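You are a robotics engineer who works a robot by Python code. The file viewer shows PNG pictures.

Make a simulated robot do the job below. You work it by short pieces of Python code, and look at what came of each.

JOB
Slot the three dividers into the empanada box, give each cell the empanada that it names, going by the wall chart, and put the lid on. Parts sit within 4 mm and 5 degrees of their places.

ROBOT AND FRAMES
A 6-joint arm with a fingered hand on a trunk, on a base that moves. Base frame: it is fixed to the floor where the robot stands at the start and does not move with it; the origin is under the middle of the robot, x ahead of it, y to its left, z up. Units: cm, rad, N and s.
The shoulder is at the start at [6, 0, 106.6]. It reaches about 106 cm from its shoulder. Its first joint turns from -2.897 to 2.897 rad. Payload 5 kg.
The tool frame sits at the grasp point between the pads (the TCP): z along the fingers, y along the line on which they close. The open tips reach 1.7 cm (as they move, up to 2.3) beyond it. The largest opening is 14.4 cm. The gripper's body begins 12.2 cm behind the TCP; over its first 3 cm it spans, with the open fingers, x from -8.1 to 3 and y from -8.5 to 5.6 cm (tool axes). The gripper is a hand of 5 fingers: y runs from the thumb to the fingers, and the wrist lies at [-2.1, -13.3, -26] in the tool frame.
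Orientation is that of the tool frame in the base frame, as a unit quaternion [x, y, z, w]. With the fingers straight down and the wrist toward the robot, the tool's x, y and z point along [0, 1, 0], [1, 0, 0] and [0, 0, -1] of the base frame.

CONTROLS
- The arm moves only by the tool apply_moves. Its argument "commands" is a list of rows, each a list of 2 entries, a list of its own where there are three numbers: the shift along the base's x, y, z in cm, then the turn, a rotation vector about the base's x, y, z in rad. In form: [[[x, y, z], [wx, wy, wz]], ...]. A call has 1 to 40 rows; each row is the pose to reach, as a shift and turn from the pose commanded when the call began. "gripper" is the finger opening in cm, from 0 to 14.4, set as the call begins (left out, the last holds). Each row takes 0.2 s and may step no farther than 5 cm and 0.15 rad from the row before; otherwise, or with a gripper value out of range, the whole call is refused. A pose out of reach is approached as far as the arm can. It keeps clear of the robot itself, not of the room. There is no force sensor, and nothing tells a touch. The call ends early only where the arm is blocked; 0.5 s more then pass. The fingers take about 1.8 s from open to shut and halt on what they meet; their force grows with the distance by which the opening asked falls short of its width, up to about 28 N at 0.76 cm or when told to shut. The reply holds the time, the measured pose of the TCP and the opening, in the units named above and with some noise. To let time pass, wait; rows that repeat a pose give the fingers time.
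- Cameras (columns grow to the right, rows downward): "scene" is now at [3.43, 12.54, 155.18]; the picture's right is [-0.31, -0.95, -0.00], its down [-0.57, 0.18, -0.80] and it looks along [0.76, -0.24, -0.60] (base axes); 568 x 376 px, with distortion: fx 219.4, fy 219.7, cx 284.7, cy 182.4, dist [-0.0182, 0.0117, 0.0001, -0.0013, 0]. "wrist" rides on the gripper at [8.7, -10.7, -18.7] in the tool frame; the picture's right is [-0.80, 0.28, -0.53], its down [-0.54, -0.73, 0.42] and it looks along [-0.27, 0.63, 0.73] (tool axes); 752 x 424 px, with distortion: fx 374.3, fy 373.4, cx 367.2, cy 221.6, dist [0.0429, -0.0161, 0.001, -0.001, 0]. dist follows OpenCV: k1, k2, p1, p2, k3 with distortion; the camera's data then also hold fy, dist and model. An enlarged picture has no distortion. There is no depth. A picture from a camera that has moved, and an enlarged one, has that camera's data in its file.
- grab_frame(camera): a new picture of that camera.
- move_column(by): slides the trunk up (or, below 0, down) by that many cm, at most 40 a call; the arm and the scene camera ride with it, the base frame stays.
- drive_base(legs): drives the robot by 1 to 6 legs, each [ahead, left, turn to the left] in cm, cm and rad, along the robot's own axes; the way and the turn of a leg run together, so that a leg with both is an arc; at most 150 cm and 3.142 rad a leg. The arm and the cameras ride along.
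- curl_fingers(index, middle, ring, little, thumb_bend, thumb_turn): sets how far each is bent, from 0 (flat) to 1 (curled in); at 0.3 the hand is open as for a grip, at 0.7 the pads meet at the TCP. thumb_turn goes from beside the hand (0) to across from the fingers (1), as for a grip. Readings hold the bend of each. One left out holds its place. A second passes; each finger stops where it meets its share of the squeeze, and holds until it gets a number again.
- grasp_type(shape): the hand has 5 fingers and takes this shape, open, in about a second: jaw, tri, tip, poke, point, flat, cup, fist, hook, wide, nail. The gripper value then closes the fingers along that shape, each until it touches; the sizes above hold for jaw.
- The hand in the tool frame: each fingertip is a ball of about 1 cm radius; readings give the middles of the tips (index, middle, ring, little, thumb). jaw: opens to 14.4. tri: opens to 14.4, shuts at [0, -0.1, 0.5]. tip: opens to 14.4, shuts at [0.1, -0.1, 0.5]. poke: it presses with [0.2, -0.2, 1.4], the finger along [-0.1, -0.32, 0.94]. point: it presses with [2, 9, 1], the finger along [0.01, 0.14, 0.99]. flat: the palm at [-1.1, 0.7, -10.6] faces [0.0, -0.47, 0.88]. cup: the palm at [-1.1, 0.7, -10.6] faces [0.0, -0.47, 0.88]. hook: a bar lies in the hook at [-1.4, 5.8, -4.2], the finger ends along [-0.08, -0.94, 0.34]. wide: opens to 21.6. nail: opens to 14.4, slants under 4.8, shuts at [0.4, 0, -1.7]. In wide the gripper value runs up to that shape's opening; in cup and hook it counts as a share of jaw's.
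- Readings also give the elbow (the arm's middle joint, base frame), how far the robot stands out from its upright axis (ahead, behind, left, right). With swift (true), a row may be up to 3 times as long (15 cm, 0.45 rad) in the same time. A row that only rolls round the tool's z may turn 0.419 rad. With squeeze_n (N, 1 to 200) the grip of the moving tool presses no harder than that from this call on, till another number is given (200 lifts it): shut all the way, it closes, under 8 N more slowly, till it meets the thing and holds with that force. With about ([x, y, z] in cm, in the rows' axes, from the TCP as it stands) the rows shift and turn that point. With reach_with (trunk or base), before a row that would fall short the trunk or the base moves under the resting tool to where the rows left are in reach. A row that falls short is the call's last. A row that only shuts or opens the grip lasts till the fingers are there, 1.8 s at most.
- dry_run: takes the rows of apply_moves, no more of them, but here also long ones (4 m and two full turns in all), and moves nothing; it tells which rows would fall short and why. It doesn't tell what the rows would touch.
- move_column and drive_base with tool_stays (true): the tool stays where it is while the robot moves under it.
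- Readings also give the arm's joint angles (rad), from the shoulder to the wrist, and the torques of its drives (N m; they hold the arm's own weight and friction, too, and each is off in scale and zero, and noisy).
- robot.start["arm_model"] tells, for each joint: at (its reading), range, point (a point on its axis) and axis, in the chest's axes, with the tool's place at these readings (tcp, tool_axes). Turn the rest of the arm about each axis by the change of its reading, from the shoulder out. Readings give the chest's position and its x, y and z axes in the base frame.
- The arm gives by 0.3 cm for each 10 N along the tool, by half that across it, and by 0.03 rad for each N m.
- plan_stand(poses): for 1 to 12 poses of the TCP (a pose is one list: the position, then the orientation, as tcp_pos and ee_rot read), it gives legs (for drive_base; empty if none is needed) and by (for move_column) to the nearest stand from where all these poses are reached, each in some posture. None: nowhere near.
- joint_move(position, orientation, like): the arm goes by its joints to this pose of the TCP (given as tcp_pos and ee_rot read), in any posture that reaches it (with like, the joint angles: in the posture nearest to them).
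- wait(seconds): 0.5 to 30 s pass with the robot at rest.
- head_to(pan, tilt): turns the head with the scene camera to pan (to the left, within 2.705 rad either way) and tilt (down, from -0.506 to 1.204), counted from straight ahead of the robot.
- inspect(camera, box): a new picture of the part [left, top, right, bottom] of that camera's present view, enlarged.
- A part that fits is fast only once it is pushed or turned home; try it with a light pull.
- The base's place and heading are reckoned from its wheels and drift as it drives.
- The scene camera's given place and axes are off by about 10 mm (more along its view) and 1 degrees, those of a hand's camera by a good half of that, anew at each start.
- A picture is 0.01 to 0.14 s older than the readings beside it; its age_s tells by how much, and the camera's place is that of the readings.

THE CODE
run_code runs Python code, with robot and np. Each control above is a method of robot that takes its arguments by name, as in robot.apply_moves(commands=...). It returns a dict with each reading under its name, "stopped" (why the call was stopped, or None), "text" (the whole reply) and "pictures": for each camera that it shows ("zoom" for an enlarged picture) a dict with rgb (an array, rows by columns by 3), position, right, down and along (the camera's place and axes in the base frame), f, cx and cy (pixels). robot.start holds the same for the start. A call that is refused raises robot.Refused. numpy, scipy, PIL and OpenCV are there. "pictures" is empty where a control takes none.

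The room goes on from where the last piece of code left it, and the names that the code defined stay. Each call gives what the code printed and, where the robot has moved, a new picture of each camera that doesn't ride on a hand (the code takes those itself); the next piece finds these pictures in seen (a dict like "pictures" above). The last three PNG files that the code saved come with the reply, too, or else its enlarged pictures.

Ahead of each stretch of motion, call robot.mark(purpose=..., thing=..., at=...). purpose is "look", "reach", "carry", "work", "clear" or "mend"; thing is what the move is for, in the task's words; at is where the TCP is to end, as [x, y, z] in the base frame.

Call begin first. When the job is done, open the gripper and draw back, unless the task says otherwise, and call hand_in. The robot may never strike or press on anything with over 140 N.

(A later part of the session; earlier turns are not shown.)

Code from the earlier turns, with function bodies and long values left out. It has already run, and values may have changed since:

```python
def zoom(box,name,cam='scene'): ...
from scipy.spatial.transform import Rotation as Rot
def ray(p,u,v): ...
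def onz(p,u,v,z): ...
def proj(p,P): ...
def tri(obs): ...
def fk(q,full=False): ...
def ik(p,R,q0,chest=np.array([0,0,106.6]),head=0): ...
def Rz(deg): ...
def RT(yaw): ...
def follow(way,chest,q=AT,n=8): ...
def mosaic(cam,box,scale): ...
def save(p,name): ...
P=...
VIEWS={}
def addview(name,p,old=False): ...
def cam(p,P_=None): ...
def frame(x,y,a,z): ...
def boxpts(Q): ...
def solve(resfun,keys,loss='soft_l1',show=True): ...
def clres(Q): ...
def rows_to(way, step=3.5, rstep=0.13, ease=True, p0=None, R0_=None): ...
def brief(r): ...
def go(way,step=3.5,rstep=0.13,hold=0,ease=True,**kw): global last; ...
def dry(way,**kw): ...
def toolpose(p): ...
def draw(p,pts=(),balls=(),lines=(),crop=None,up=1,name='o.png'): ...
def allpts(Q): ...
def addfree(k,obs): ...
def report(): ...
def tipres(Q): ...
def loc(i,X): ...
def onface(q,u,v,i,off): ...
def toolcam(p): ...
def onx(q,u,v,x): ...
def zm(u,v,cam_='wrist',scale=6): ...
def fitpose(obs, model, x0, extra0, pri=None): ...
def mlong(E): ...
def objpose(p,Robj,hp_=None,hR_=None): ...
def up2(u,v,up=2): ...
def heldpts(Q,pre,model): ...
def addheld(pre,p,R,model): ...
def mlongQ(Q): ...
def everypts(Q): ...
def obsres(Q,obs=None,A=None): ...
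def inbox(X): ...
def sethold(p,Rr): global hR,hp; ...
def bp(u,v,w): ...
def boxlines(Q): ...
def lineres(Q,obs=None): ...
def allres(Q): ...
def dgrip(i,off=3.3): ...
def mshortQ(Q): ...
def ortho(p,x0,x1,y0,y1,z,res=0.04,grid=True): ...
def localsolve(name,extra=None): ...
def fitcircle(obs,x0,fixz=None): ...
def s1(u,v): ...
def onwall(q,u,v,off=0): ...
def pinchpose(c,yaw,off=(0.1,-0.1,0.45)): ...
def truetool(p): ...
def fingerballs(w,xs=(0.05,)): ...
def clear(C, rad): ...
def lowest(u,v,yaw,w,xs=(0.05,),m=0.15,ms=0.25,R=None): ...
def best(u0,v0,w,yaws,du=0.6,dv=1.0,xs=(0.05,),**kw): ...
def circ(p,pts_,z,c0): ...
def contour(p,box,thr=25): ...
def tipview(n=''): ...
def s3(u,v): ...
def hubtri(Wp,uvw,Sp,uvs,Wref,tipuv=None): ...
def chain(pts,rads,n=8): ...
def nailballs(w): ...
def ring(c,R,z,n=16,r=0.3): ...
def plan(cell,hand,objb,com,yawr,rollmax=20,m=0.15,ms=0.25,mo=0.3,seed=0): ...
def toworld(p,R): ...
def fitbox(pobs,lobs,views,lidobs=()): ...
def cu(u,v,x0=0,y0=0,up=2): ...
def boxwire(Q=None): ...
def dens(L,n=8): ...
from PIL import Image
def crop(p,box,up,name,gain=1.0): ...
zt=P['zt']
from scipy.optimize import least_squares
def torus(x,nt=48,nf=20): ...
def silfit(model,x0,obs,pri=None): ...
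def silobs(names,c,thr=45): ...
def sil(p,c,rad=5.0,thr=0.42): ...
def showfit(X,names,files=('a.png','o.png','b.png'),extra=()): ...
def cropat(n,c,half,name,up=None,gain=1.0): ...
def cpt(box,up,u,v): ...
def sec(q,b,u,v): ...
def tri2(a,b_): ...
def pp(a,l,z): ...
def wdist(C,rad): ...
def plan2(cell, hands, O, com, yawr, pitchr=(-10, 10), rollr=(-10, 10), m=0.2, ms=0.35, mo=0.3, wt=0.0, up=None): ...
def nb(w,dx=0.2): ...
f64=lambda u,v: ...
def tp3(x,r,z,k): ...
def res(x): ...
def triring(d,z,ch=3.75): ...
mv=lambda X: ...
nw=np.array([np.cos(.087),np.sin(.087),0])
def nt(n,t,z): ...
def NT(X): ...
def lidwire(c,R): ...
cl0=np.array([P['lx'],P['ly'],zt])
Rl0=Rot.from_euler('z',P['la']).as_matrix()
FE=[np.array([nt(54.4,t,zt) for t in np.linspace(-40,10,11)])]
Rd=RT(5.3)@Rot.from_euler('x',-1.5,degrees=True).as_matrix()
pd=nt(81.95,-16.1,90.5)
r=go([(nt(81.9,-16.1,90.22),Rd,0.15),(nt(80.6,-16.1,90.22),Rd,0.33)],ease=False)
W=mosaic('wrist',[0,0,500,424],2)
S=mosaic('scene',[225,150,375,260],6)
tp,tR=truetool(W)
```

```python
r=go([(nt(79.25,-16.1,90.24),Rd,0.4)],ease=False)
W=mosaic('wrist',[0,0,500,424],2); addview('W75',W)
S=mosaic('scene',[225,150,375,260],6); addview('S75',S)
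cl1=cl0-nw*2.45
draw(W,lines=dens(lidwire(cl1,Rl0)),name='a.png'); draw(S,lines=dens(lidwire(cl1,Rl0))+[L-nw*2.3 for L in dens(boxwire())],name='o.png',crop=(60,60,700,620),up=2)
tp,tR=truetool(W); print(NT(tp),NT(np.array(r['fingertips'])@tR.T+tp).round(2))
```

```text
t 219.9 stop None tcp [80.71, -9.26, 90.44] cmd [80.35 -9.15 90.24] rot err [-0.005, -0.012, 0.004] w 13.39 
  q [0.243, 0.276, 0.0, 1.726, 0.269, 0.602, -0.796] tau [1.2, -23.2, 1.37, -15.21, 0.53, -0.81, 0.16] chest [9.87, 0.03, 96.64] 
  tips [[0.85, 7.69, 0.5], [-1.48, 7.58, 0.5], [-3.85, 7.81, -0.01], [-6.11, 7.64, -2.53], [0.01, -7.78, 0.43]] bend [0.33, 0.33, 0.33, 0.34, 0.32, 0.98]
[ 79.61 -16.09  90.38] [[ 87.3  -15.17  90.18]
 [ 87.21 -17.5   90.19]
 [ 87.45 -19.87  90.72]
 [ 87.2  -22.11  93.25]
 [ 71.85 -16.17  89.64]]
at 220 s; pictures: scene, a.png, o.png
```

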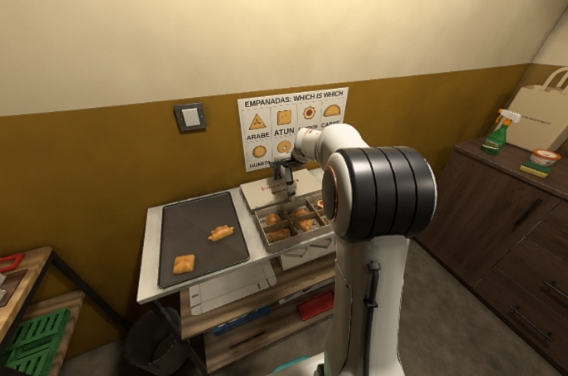

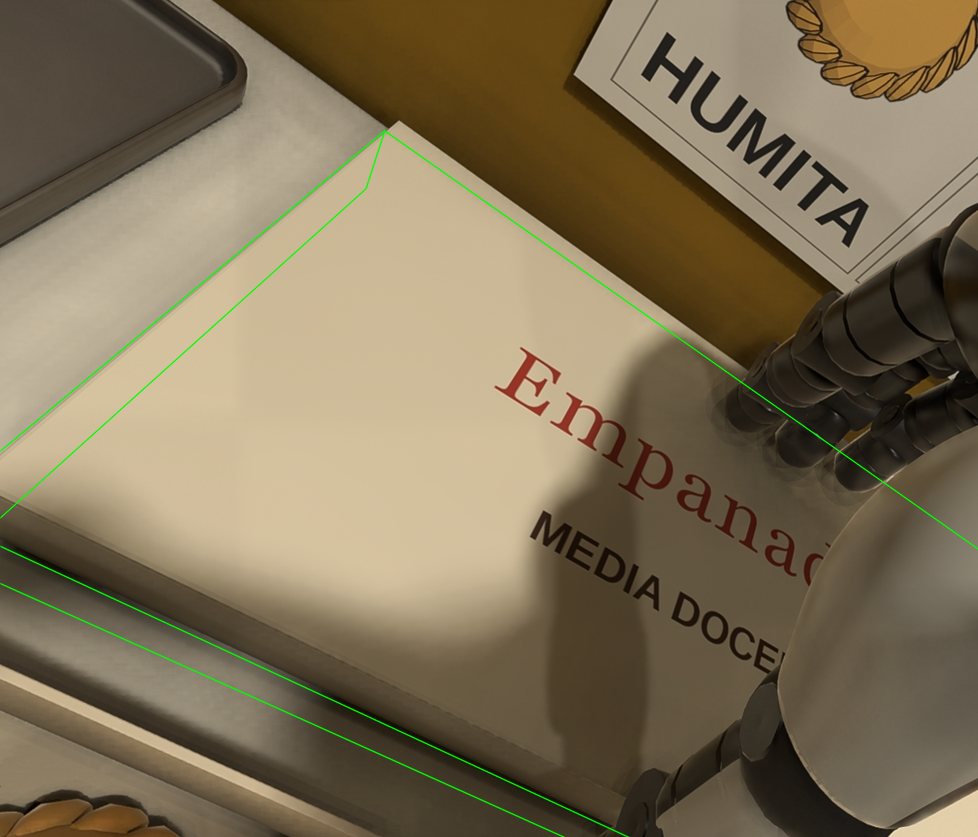

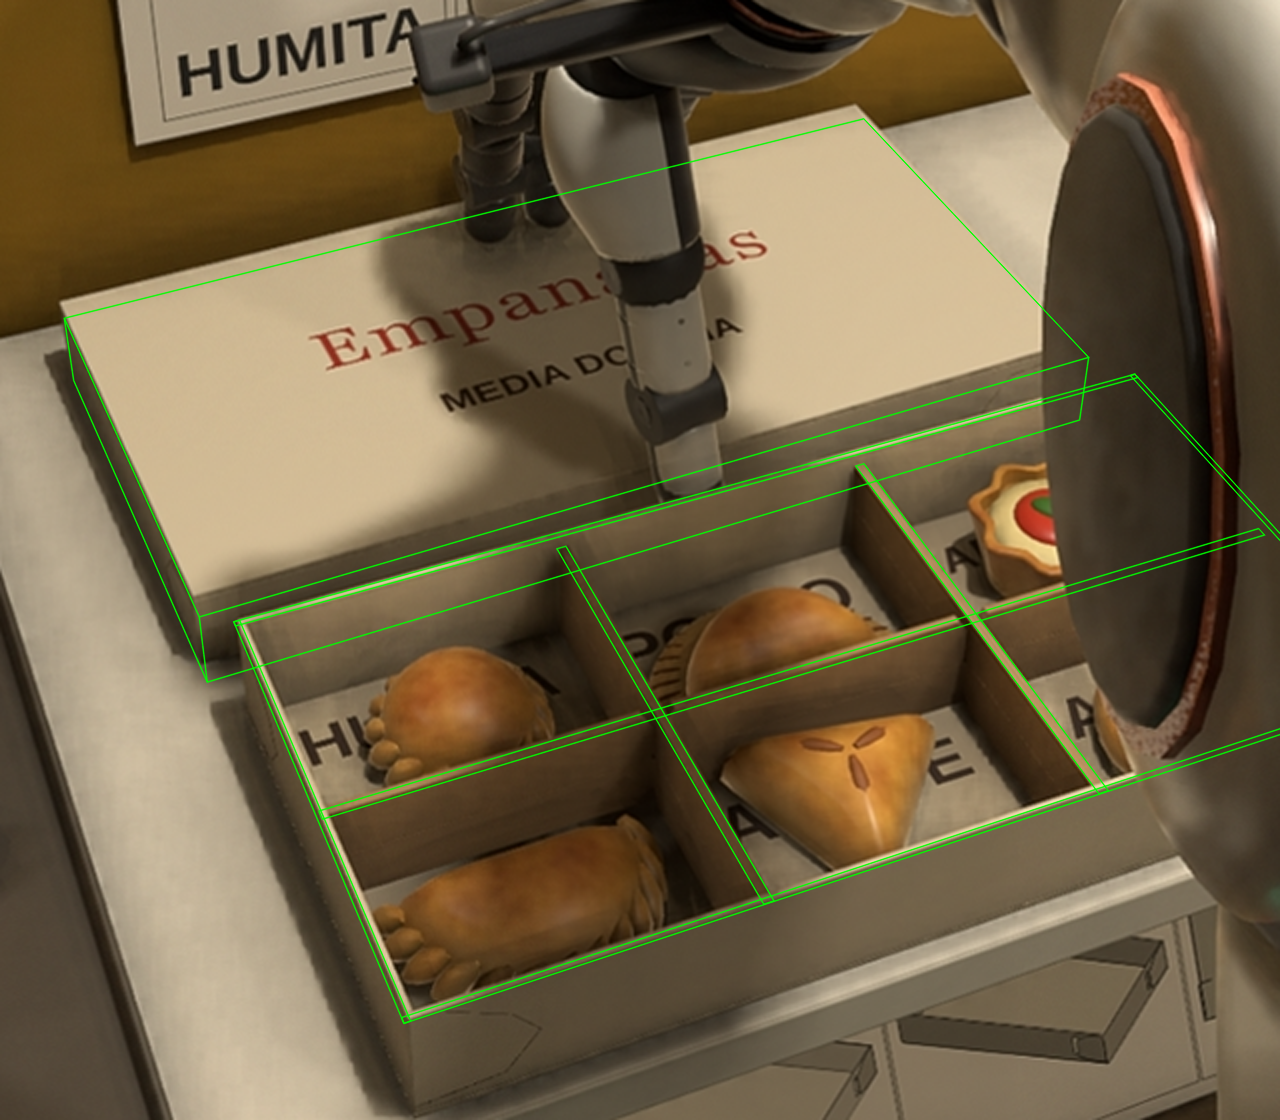

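```python
def fitlid(obs,x0=None,free=(0,1,2)):
    # obs: (view, key, u, v); lid resting on the table
    L_,W_,H_=P['lL'],P['lW'],P['lH']
    K={'FL':[W_,L_,H_],'FR':[W_,-L_,H_],'NL':[-W_,L_,H_],'NR':[-W_,-L_,H_],'NLb':[-W_,L_,0],'NRb':[-W_,-L_,0]}
    def res(x):
        R=Rot.from_euler('z',x[2]).as_matrix()
        return np.concatenate([proj(cam(VIEWS[n]),[R@K[k]+[x[0],x[1],zt]])[0]-[u,v] for n,k,u,v in obs])
    s=least_squares(res,[83,-8.6,0.11]); print('lid',NT([s.x[0],s.x[1],0])[:2].round(2),'yaw',np.degrees(s.x[2]).round(2),s.fun.round(1)); return s.x
c2=lambda u,v:cpt([60,60],2,u,v)
xl=fitlid([('S75','FL',*c2(60,301)),('S75','FR',*c2(856,105)),('S75','NL',*c2(193,593)),('W75','FL',399,121)])
r=go([(nt(79.2,-16.1,90.02),Rd,0.22)],ease=False)
r=go([(nt(78.5,-16.1,90.0),Rd,0.18)],ease=False,gripper=12.6)
W=mosaic('wrist',[0,0,500,424],2); addview('W76',W)
S=mosaic('scene',[225,150,375,260],6); addview('S76',S)
draw(W,lines=dens(lidwire(cl1,Rl0)),name='a.png'); draw(S,lines=dens(lidwire(cl1,Rl0))+[L-nw*2.3 for L in dens(boxwire())],name='o.png',crop=(60,60,700,620),up=2)
tp,tR=truetool(W); print(NT(tp),NT(np.array(r['fingertips'])@tR.T+tp).round(2))
```

```text
lid [ 81.89 -15.96] yaw 6.45 [-0.1  1.1 -1.   0.5  0.3  2.1  1.3 -0.6]
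t 220.8 stop None tcp [80.72, -9.17, 90.38] cmd [80.3  -9.16 90.02] rot err [-0.006, -0.017, 0.004] w 13.47 
  q [0.243, 0.274, 0.0, 1.733, 0.278, 0.593, -0.801] tau [0.99, -22.36, 1.54, -13.73, 0.6, -0.49, 0.14] chest [9.86, 0.03, 96.65] 
  tips [[0.85, 7.69, 0.5], [-1.48, 7.64, 0.47], [-3.85, 7.81, -0.01], [-6.11, 7.64, -2.53], [0.01, -7.78, 0.43]] bend [0.33, 0.33, 0.33, 0.34, 0.17, 0.98]
t 222.1 stop None tcp [79.86, -9.25, 90.31] cmd [79.6  -9.22 90.  ] rot err [-0.002, -0.015, 0.001] w 11.59 
  q [0.248, 0.251, 0.0, 1.761, 0.293, 0.588, -0.812] tau [-0.19, -21.4, 1.84, -14.84, 0.78, -0.64, 0.24] chest [9.84, 0.02, 96.64] 
  tips [[0.82, 6.42, 0.71], [-1.52, 6.68, 0.5], [-3.99, 6.5, 0.01], [-5.96, 6.58, -1.97], [0.09, -5.91, 0.63]] bend [0.4, 0.39, 0.39, 0.41, 0.37, 0.99]
[ 78.75 -16.07  90.46] [[ 85.19 -15.2   90.05]
 [ 85.46 -17.53  90.28]
 [ 85.28 -20.    90.77]
 [ 85.29 -21.97  92.76]
 [ 72.88 -16.03  89.56]]
at 223 s; pictures: scene, a.png, o.png
```

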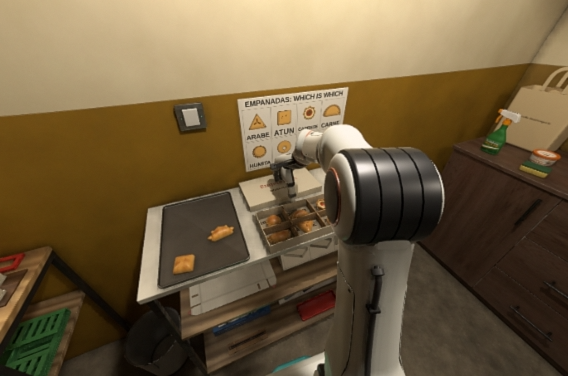

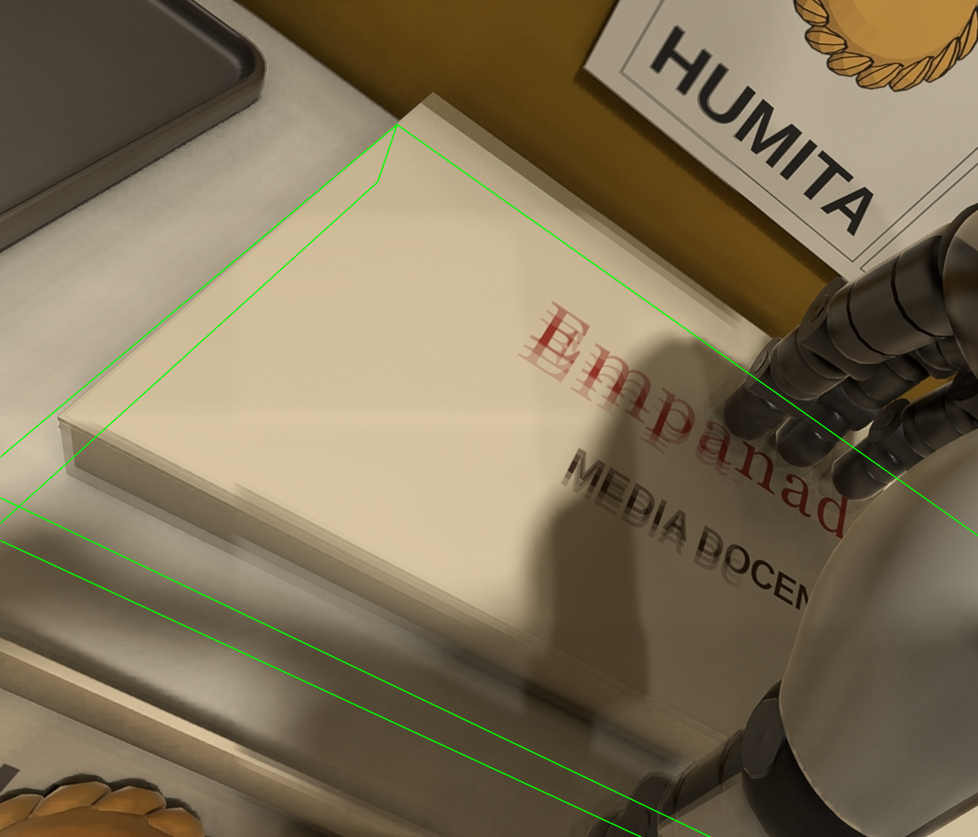

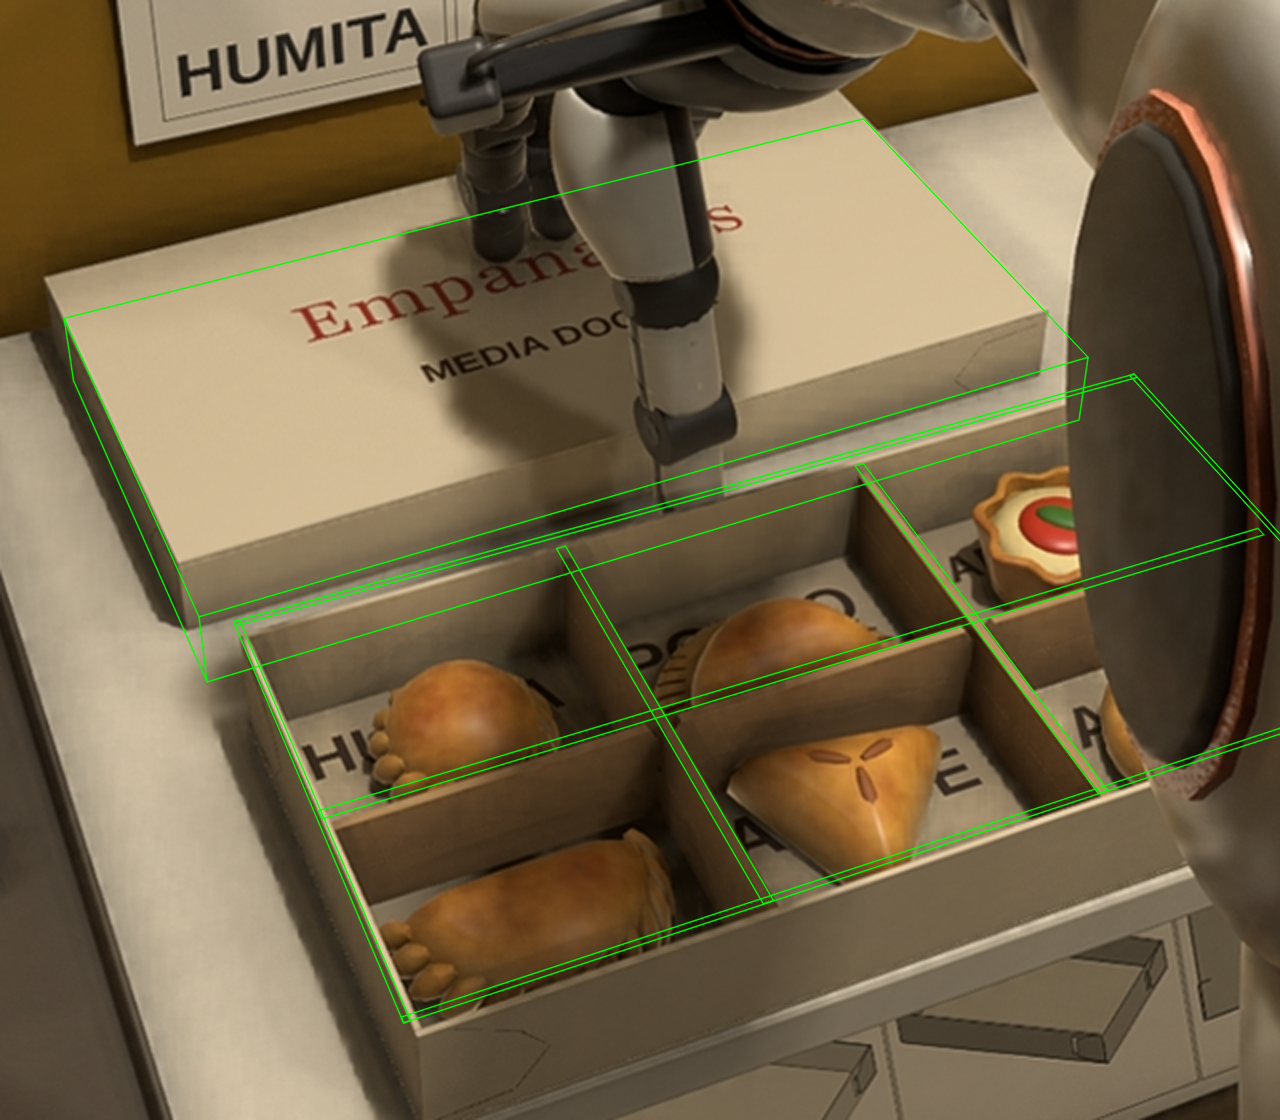

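```python
a=robot.grab_frame(camera='wrist'); print({k:a[k] for k in a if k not in('pictures','text')})
import time
b=robot.grab_frame(camera='wrist')
Image.fromarray(np.vstack([a['pictures']['wrist']['rgb'],b['pictures']['wrist']['rgb']])).save('a.png')
S=mosaic('scene',[225,150,375,260],6); addview('S77',S)
draw(S,lines=dens(lidwire(cl0,Rl0))+[L-nw*2.8 for L in dens(boxwire())]+FE,name='o.png',crop=(60,60,700,660),up=2)
c=robot.grab_frame(camera='wrist'); print({k:c[k] for k in c if k not in('pictures','text')})
```

```text
{'stopped': None, 'taken': ''}
{'stopped': None, 'taken': ''}
at 223 s; pictures: a.png, o.png
```

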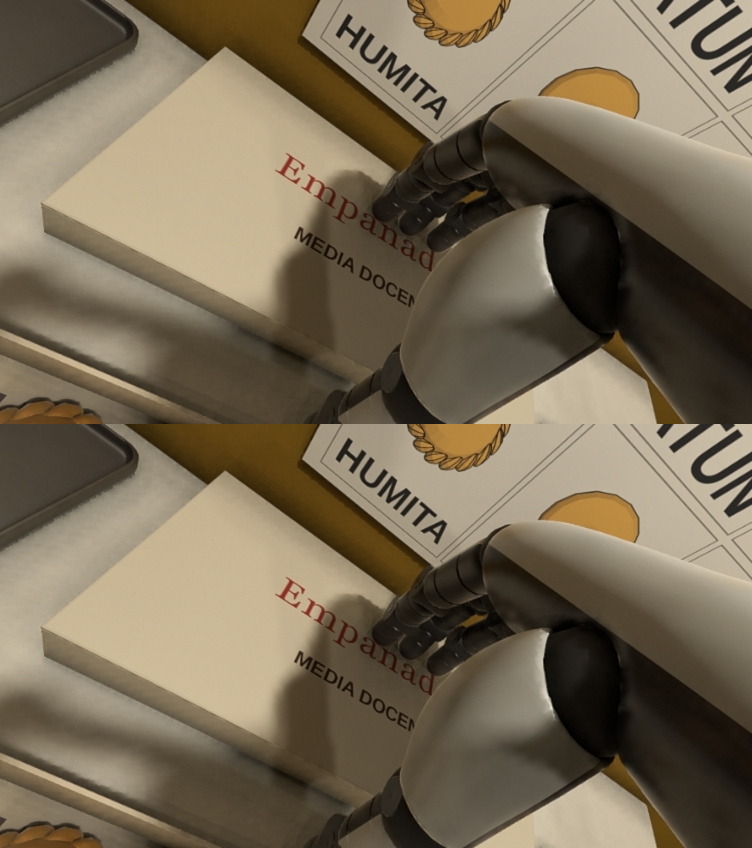

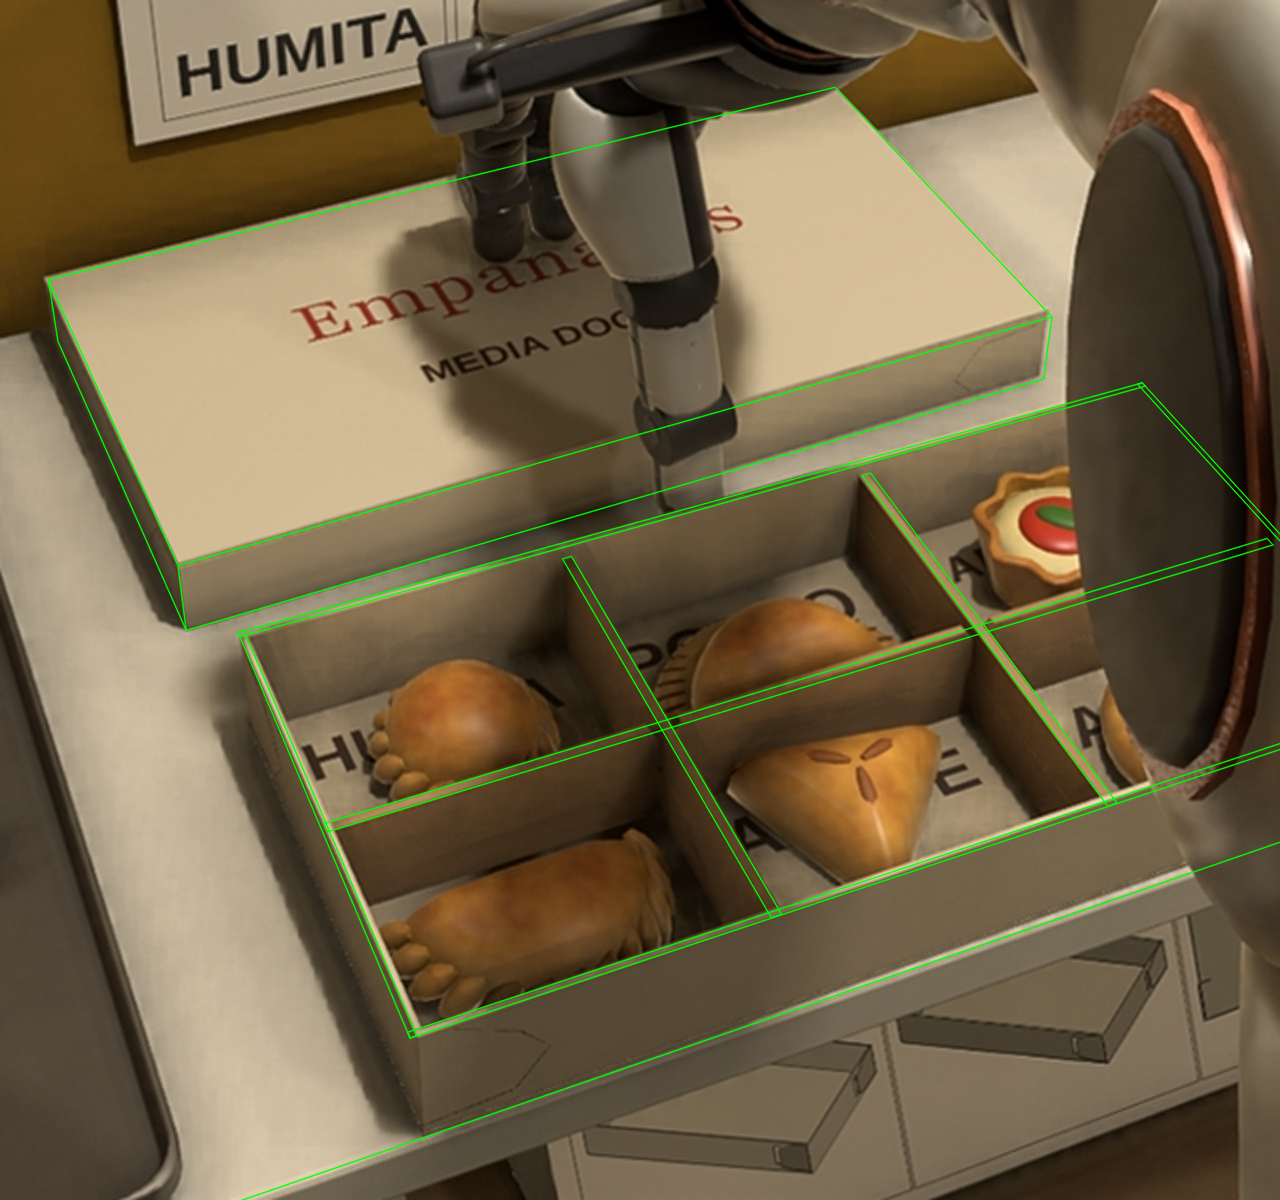

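```python
d=robot.dry_run(commands=[[[0,0,0],[0,0,0]]]); print(d['text'])
W=mosaic('wrist',[250,170,500,424],4); addview('W77',W); crop(W,(0,0,W['rgb'].shape[1],W['rgb'].shape[0]),1,'a.png',1.8)
crop(VIEWS['S77'],(270,120,480,340),5,'o.png',1.4)
```

```text
every row is in reach
fingertips at the last pose, as now bent (base frame): [[86.8, -7.7, 89.6], [87.5, -10.1, 89.6], [87.4, -12.4, 90.1], [87.5, -14.6, 92.4], [72.3, -9.9, 89.3]]
at 223 s; pictures: scene, a.png, o.png
```

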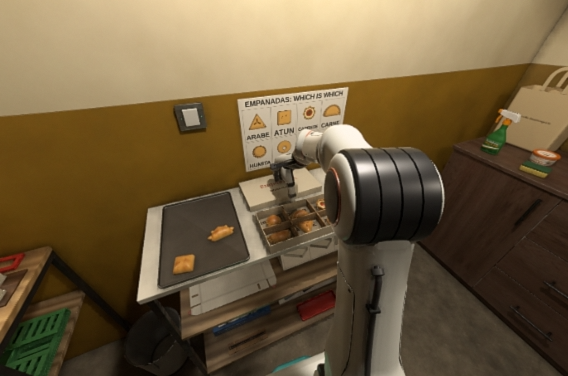

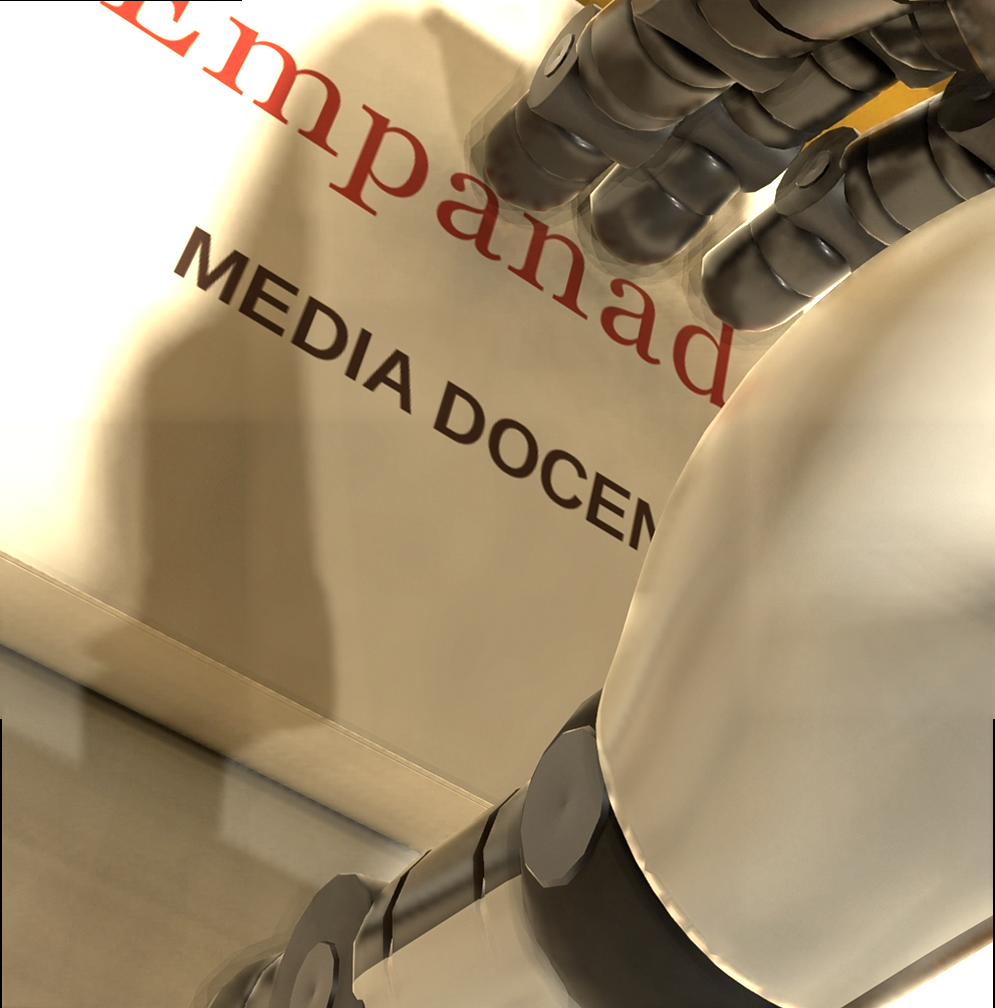

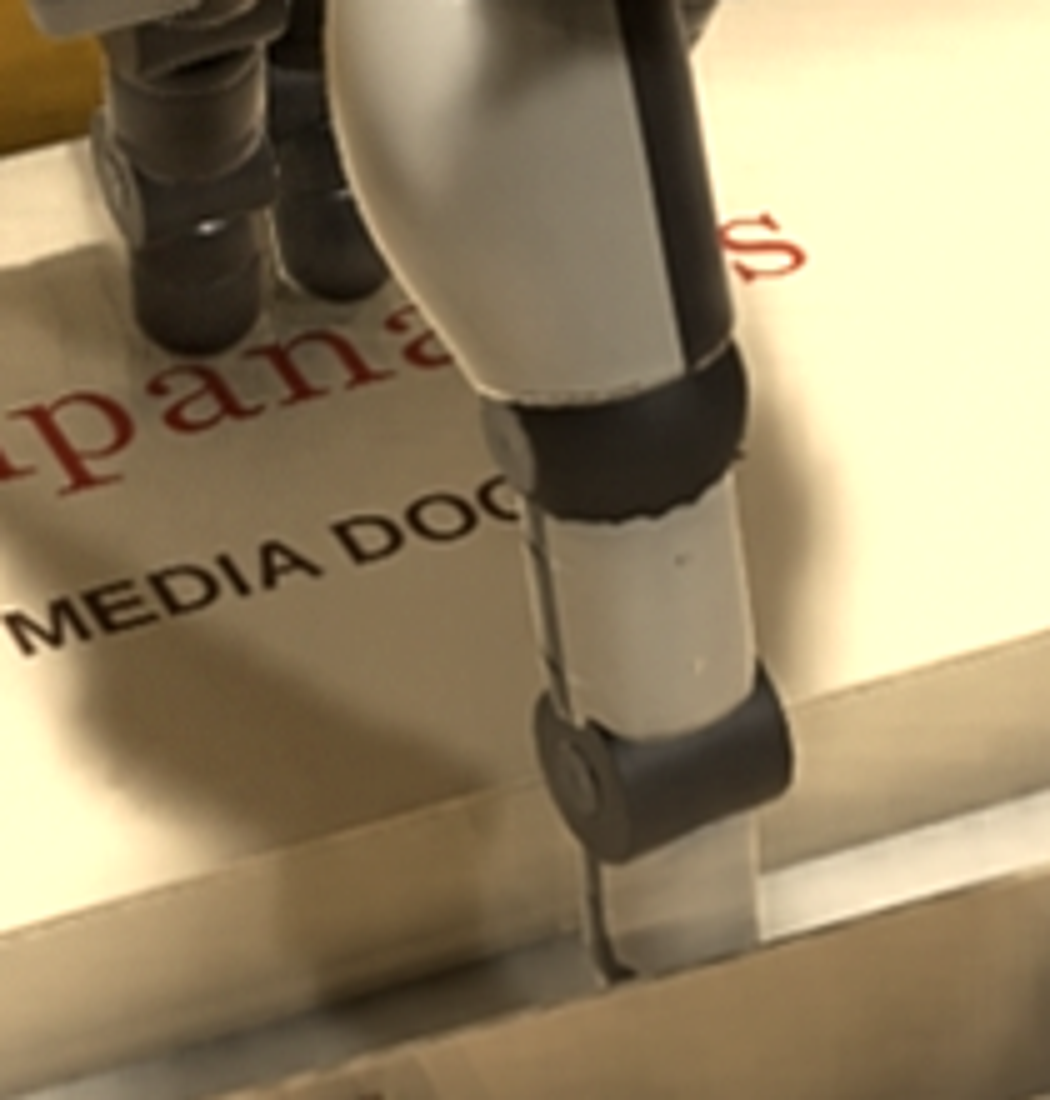

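```python
robot.mark(purpose="mend",thing="lid",at=[float(x) for x in nt(81.7,-15.6,90.6)])
r=go([(nt(78.6,-16.1,91.2),Rd,0.6),(nt(81.2,-15.7,91.3),Rd,1.3),(nt(81.7,-15.6,90.7),Rd,0.5)],ease=False)
W=mosaic('wrist',[0,0,500,424],2); addview('W78',W)
S=mosaic('scene',[225,150,375,260],6); addview('S78',S)
draw(W,lines=dens(lidwire(cl0,Rl0)),name='a.png'); draw(S,lines=dens(lidwire(cl0,Rl0))+[L-nw*2.8 for L in dens(boxwire())],name='o.png',crop=(60,60,700,620),up=2)
tp,tR=truetool(W); print(NT(tp),NT(np.array(r['fingertips'])@tR.T+tp).round(2))
```

```text
t 224.5 stop None tcp [82.75, -8.21, 90.61] cmd [82.75 -8.44 90.7 ] rot err [-0.001, 0.001, 0.004] w 12.46 
  q [0.218, 0.332, 0.0, 1.641, 0.208, 0.641, -0.733] tau [1.1, -27.85, 1.41, -17.63, 1.05, -1.66, 0.18] chest [9.88, 0.02, 96.64] 
  tips [[0.9, 7.31, 0.47], [-1.5, 7.29, 0.66], [-3.86, 7.4, -0.02], [-6.14, 7.37, -2.27], [-0.01, -7.56, 0.38]] bend [0.35, 0.35, 0.35, 0.35, 0.36, 0.98]
[ 81.81 -15.59  90.65] [[ 89.12 -14.63  90.38]
 [ 89.12 -17.03  90.19]
 [ 89.23 -19.39  90.87]
 [ 89.16 -21.67  93.12]
 [ 74.26 -15.66  90.06]]
at 224 s; pictures: scene, a.png, o.png
```

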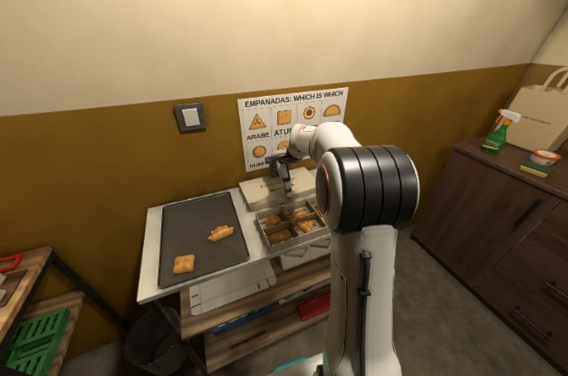

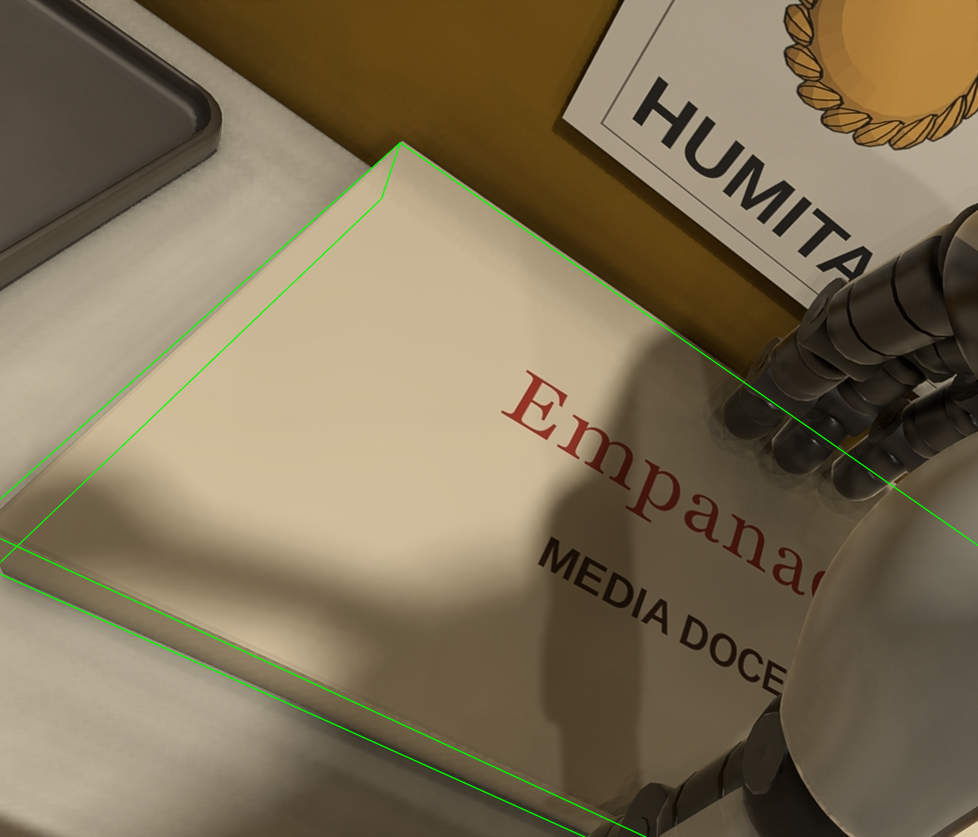

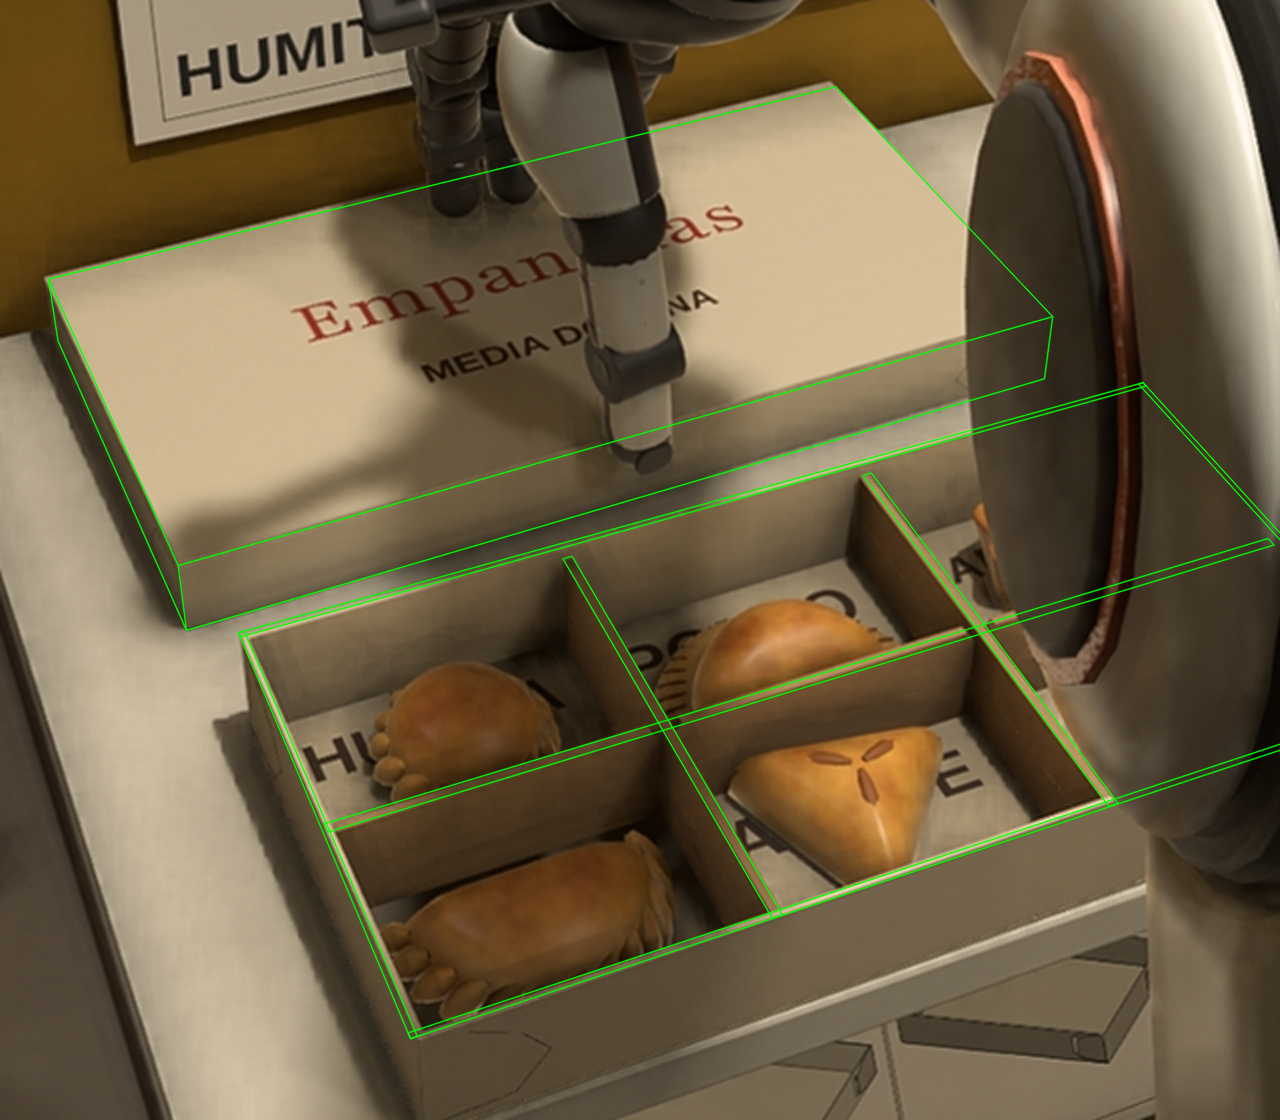

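```python
robot.mark(purpose="work",thing="lid",at=[float(x) for x in nt(78.75,-15.6,90.02)])
r=go([(nt(81.55,-15.6,90.05),Rd,0.33),(nt(78.75,-15.6,90.02),Rd,0.3)],ease=False)
W=mosaic('wrist',[0,0,500,424],2); addview('W79',W)
S=mosaic('scene',[225,150,375,260],6); addview('S79',S)
draw(W,lines=dens(lidwire(cl1,Rl0)),name='a.png'); draw(S,lines=dens(lidwire(cl1,Rl0))+[L-nw*2.8 for L in dens(boxwire())],name='o.png',crop=(60,60,700,620),up=2)
tp,tR=truetool(W); print(NT(tp),NT(np.array(r['fingertips'])@tR.T+tp).round(2))
```

```text
t 227.3 stop None tcp [80.12, -8.69, 90.35] cmd [79.81 -8.7  90.02] rot err [-0.005, -0.021, 0.002] w 12.36 
  q [0.237, 0.255, 0.0, 1.758, 0.286, 0.583, -0.798] tau [0.91, -21.88, 0.83, -13.13, 0.59, -0.4, 0.1] chest [9.85, 0.03, 96.64] 
  tips [[0.9, 7.31, 0.47], [-1.6, 7.15, 0.6], [-3.86, 7.4, -0.02], [-6.14, 7.37, -2.27], [0.07, -7.37, 0.41]] bend [0.35, 0.36, 0.35, 0.35, 0.36, 0.98]
[ 78.98 -15.61  90.46] [[ 86.3  -14.64  90.33]
 [ 86.16 -17.14  90.21]
 [ 86.41 -19.4   90.85]
 [ 86.29 -21.67  93.1 ]
 [ 71.64 -15.61  89.7 ]]
at 227 s; pictures: scene, a.png, o.png
```

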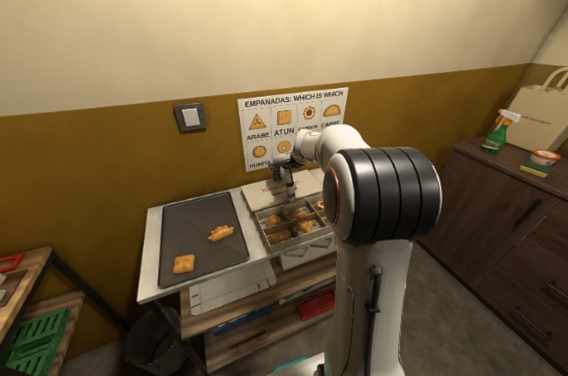

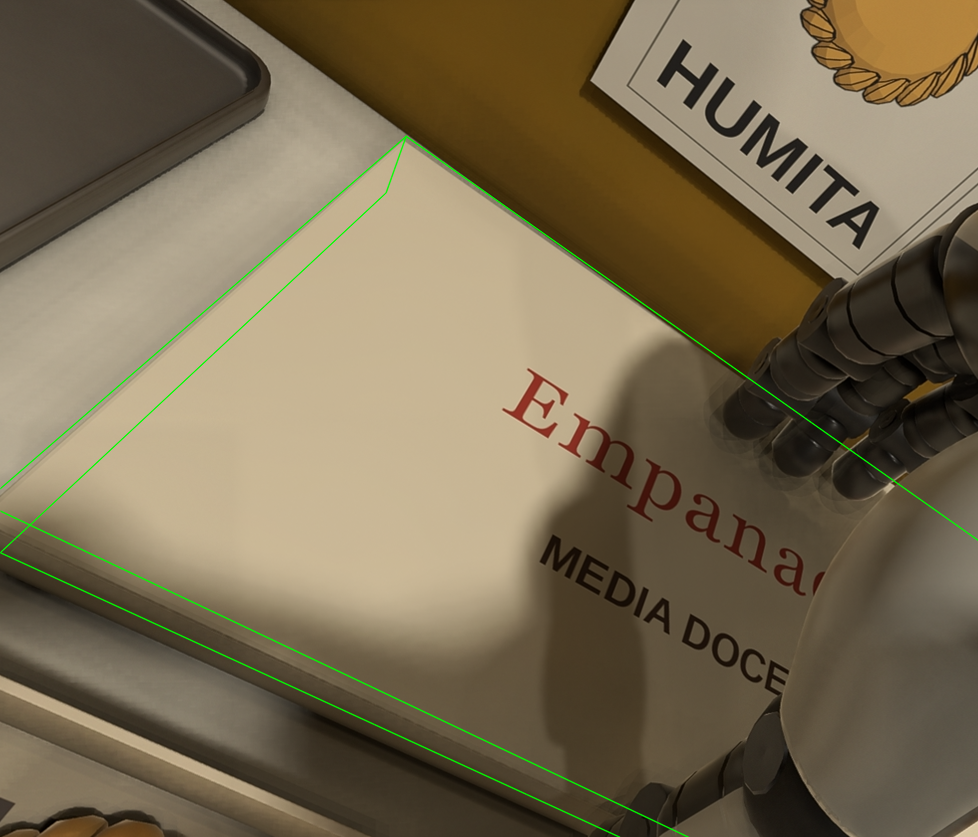

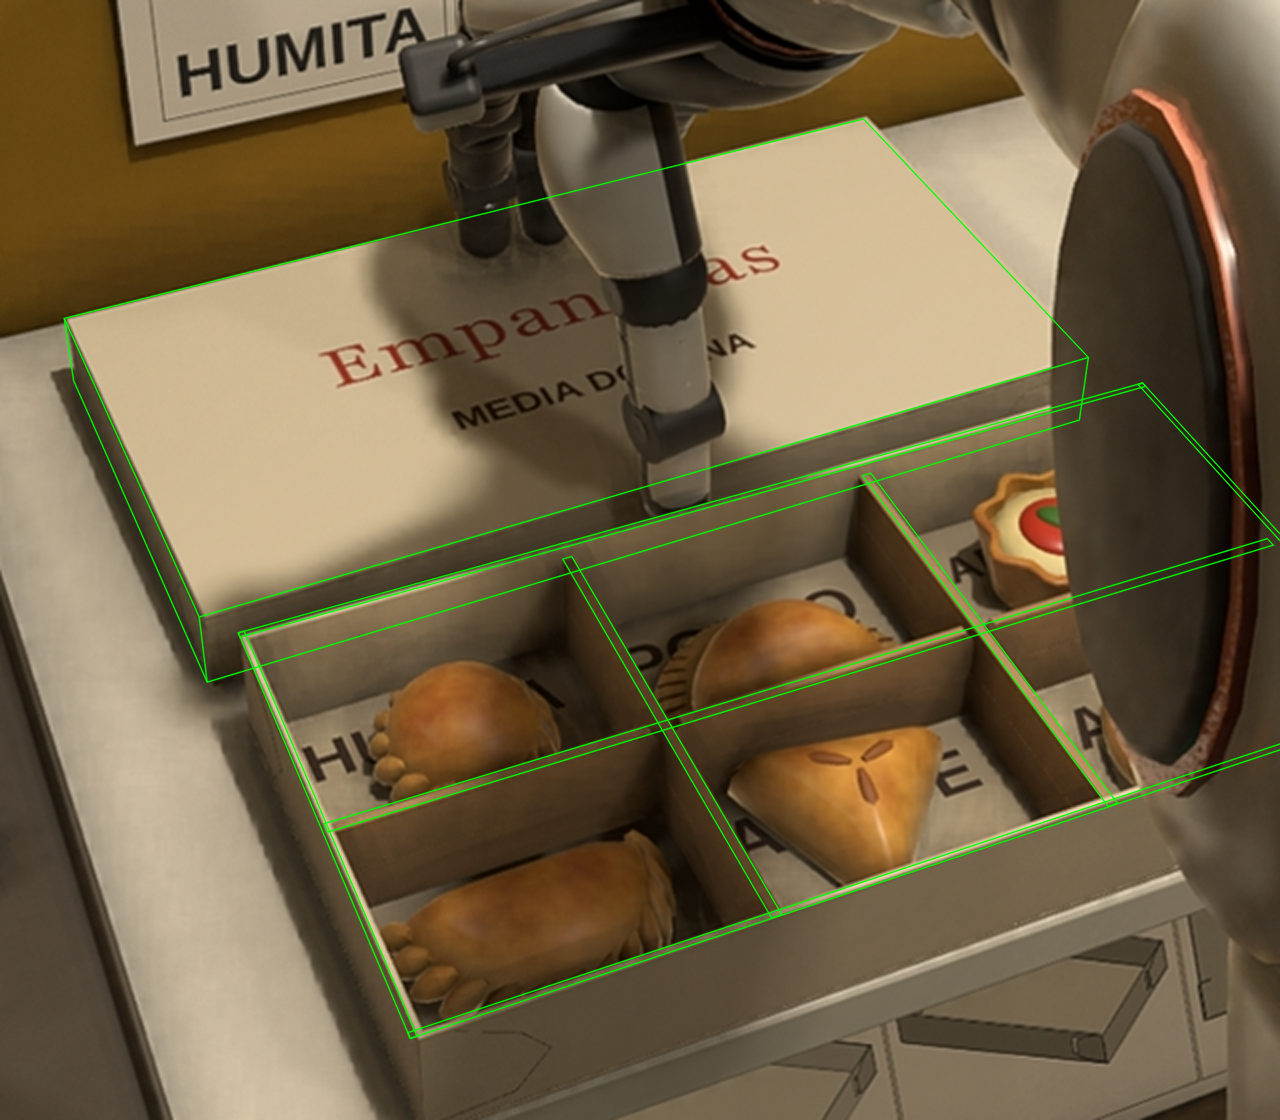

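```python
xl=fitlid([('S79','FL',*c2(66,319)),('S79','FR',*c2(867,119)),('S79','NL',*c2(203,616))])
cl=np.array([xl[0],xl[1],zt]); Rlid=Rot.from_euler('z',xl[2]).as_matrix()
Rg=RT(np.degrees(xl[2]))
gl=cl+Rlid@np.array([0.0,0.4,0]); gl[2]=87.7
robot.mark(purpose="reach",thing="lid",at=[float(x) for x in gl])
r=go([(nt(79.0,-15.6,91.2),RT(5.6),0.6)],ease=False)
h=gl.copy(); h[2]=90.9
r=go([(h,Rg,0.5)],gripper=16.9,ease=False)
W=mosaic('wrist',[0,0,500,424],2); addview('W80',W)
S=mosaic('scene',[225,150,375,260],6); addview('S80',S)
draw(W,lines=dens(lidwire(cl,Rlid)),name='a.png'); draw(S,lines=dens(lidwire(cl,Rlid))+[L-nw*2.8 for L in dens(boxwire())],name='o.png',crop=(60,60,700,620),up=2)
tp,tR=truetool(W); print(NT(tp),NT(np.array(r['fingertips'])@tR.T+tp).round(2))
print(robot.dry_run(commands=[[[0,0,0],[0,0,0]]])['text'])
```

```text
lid [ 80.92 -15.99] yaw 6.38 [ 0.6 -0.4 -0.4 -0.1 -0.2  0.5]
t 228.3 stop None tcp [80.04, -8.72, 90.99] cmd [80.06 -8.68 91.2 ] rot err [0.003, 0.003, -0.003] w 12.35 
  q [0.234, 0.276, 0.0, 1.698, 0.19, 0.674, -0.745] tau [0.41, -26.01, 0.91, -18.64, 1.09, -1.51, 0.27] chest [9.88, 0.02, 96.64] 
  tips [[0.9, 7.31, 0.47], [-1.63, 7.14, 0.5], [-3.86, 7.4, -0.02], [-6.14, 7.37, -2.27], [0.07, -7.37, 0.41]] bend [0.35, 0.36, 0.35, 0.35, 0.36, 0.98]
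t 229.6 stop None tcp [82.03, -8.43, 90.84] cmd [81.96 -8.5  90.9 ] rot err [0.0, -0.003, -0.001] w 16.94 
  q [0.227, 0.325, 0.0, 1.637, 0.194, 0.682, -0.761] tau [0.61, -27.44, 1.36, -19.25, 1.37, -1.9, 0.23] chest [9.86, 0.02, 96.64] 
  tips [[0.88, 9.37, -0.32], [-1.55, 9.21, -0.17], [-3.85, 9.51, -0.75], [-6.09, 9.14, -3.52], [-0.09, -9.49, -0.36]] bend [0.27, 0.27, 0.25, 0.2, 0.02, 0.98]
[ 80.98 -15.76  90.82] [[ 90.32 -14.63  91.19]
 [ 90.22 -17.06  91.05]
 [ 90.58 -19.35  91.63]
 [ 90.25 -21.6   94.4 ]
 [ 71.49 -16.1   91.12]]
every row is in reach
fingertips at the last pose, as now bent (base frame): [[91.2, -6.6, 91.1], [91.3, -9.0, 91.0], [91.9, -11.3, 91.5], [91.8, -13.5, 94.3], [72.5, -9.5, 91.2]]
at 230 s; pictures: scene, a.png, o.png
```

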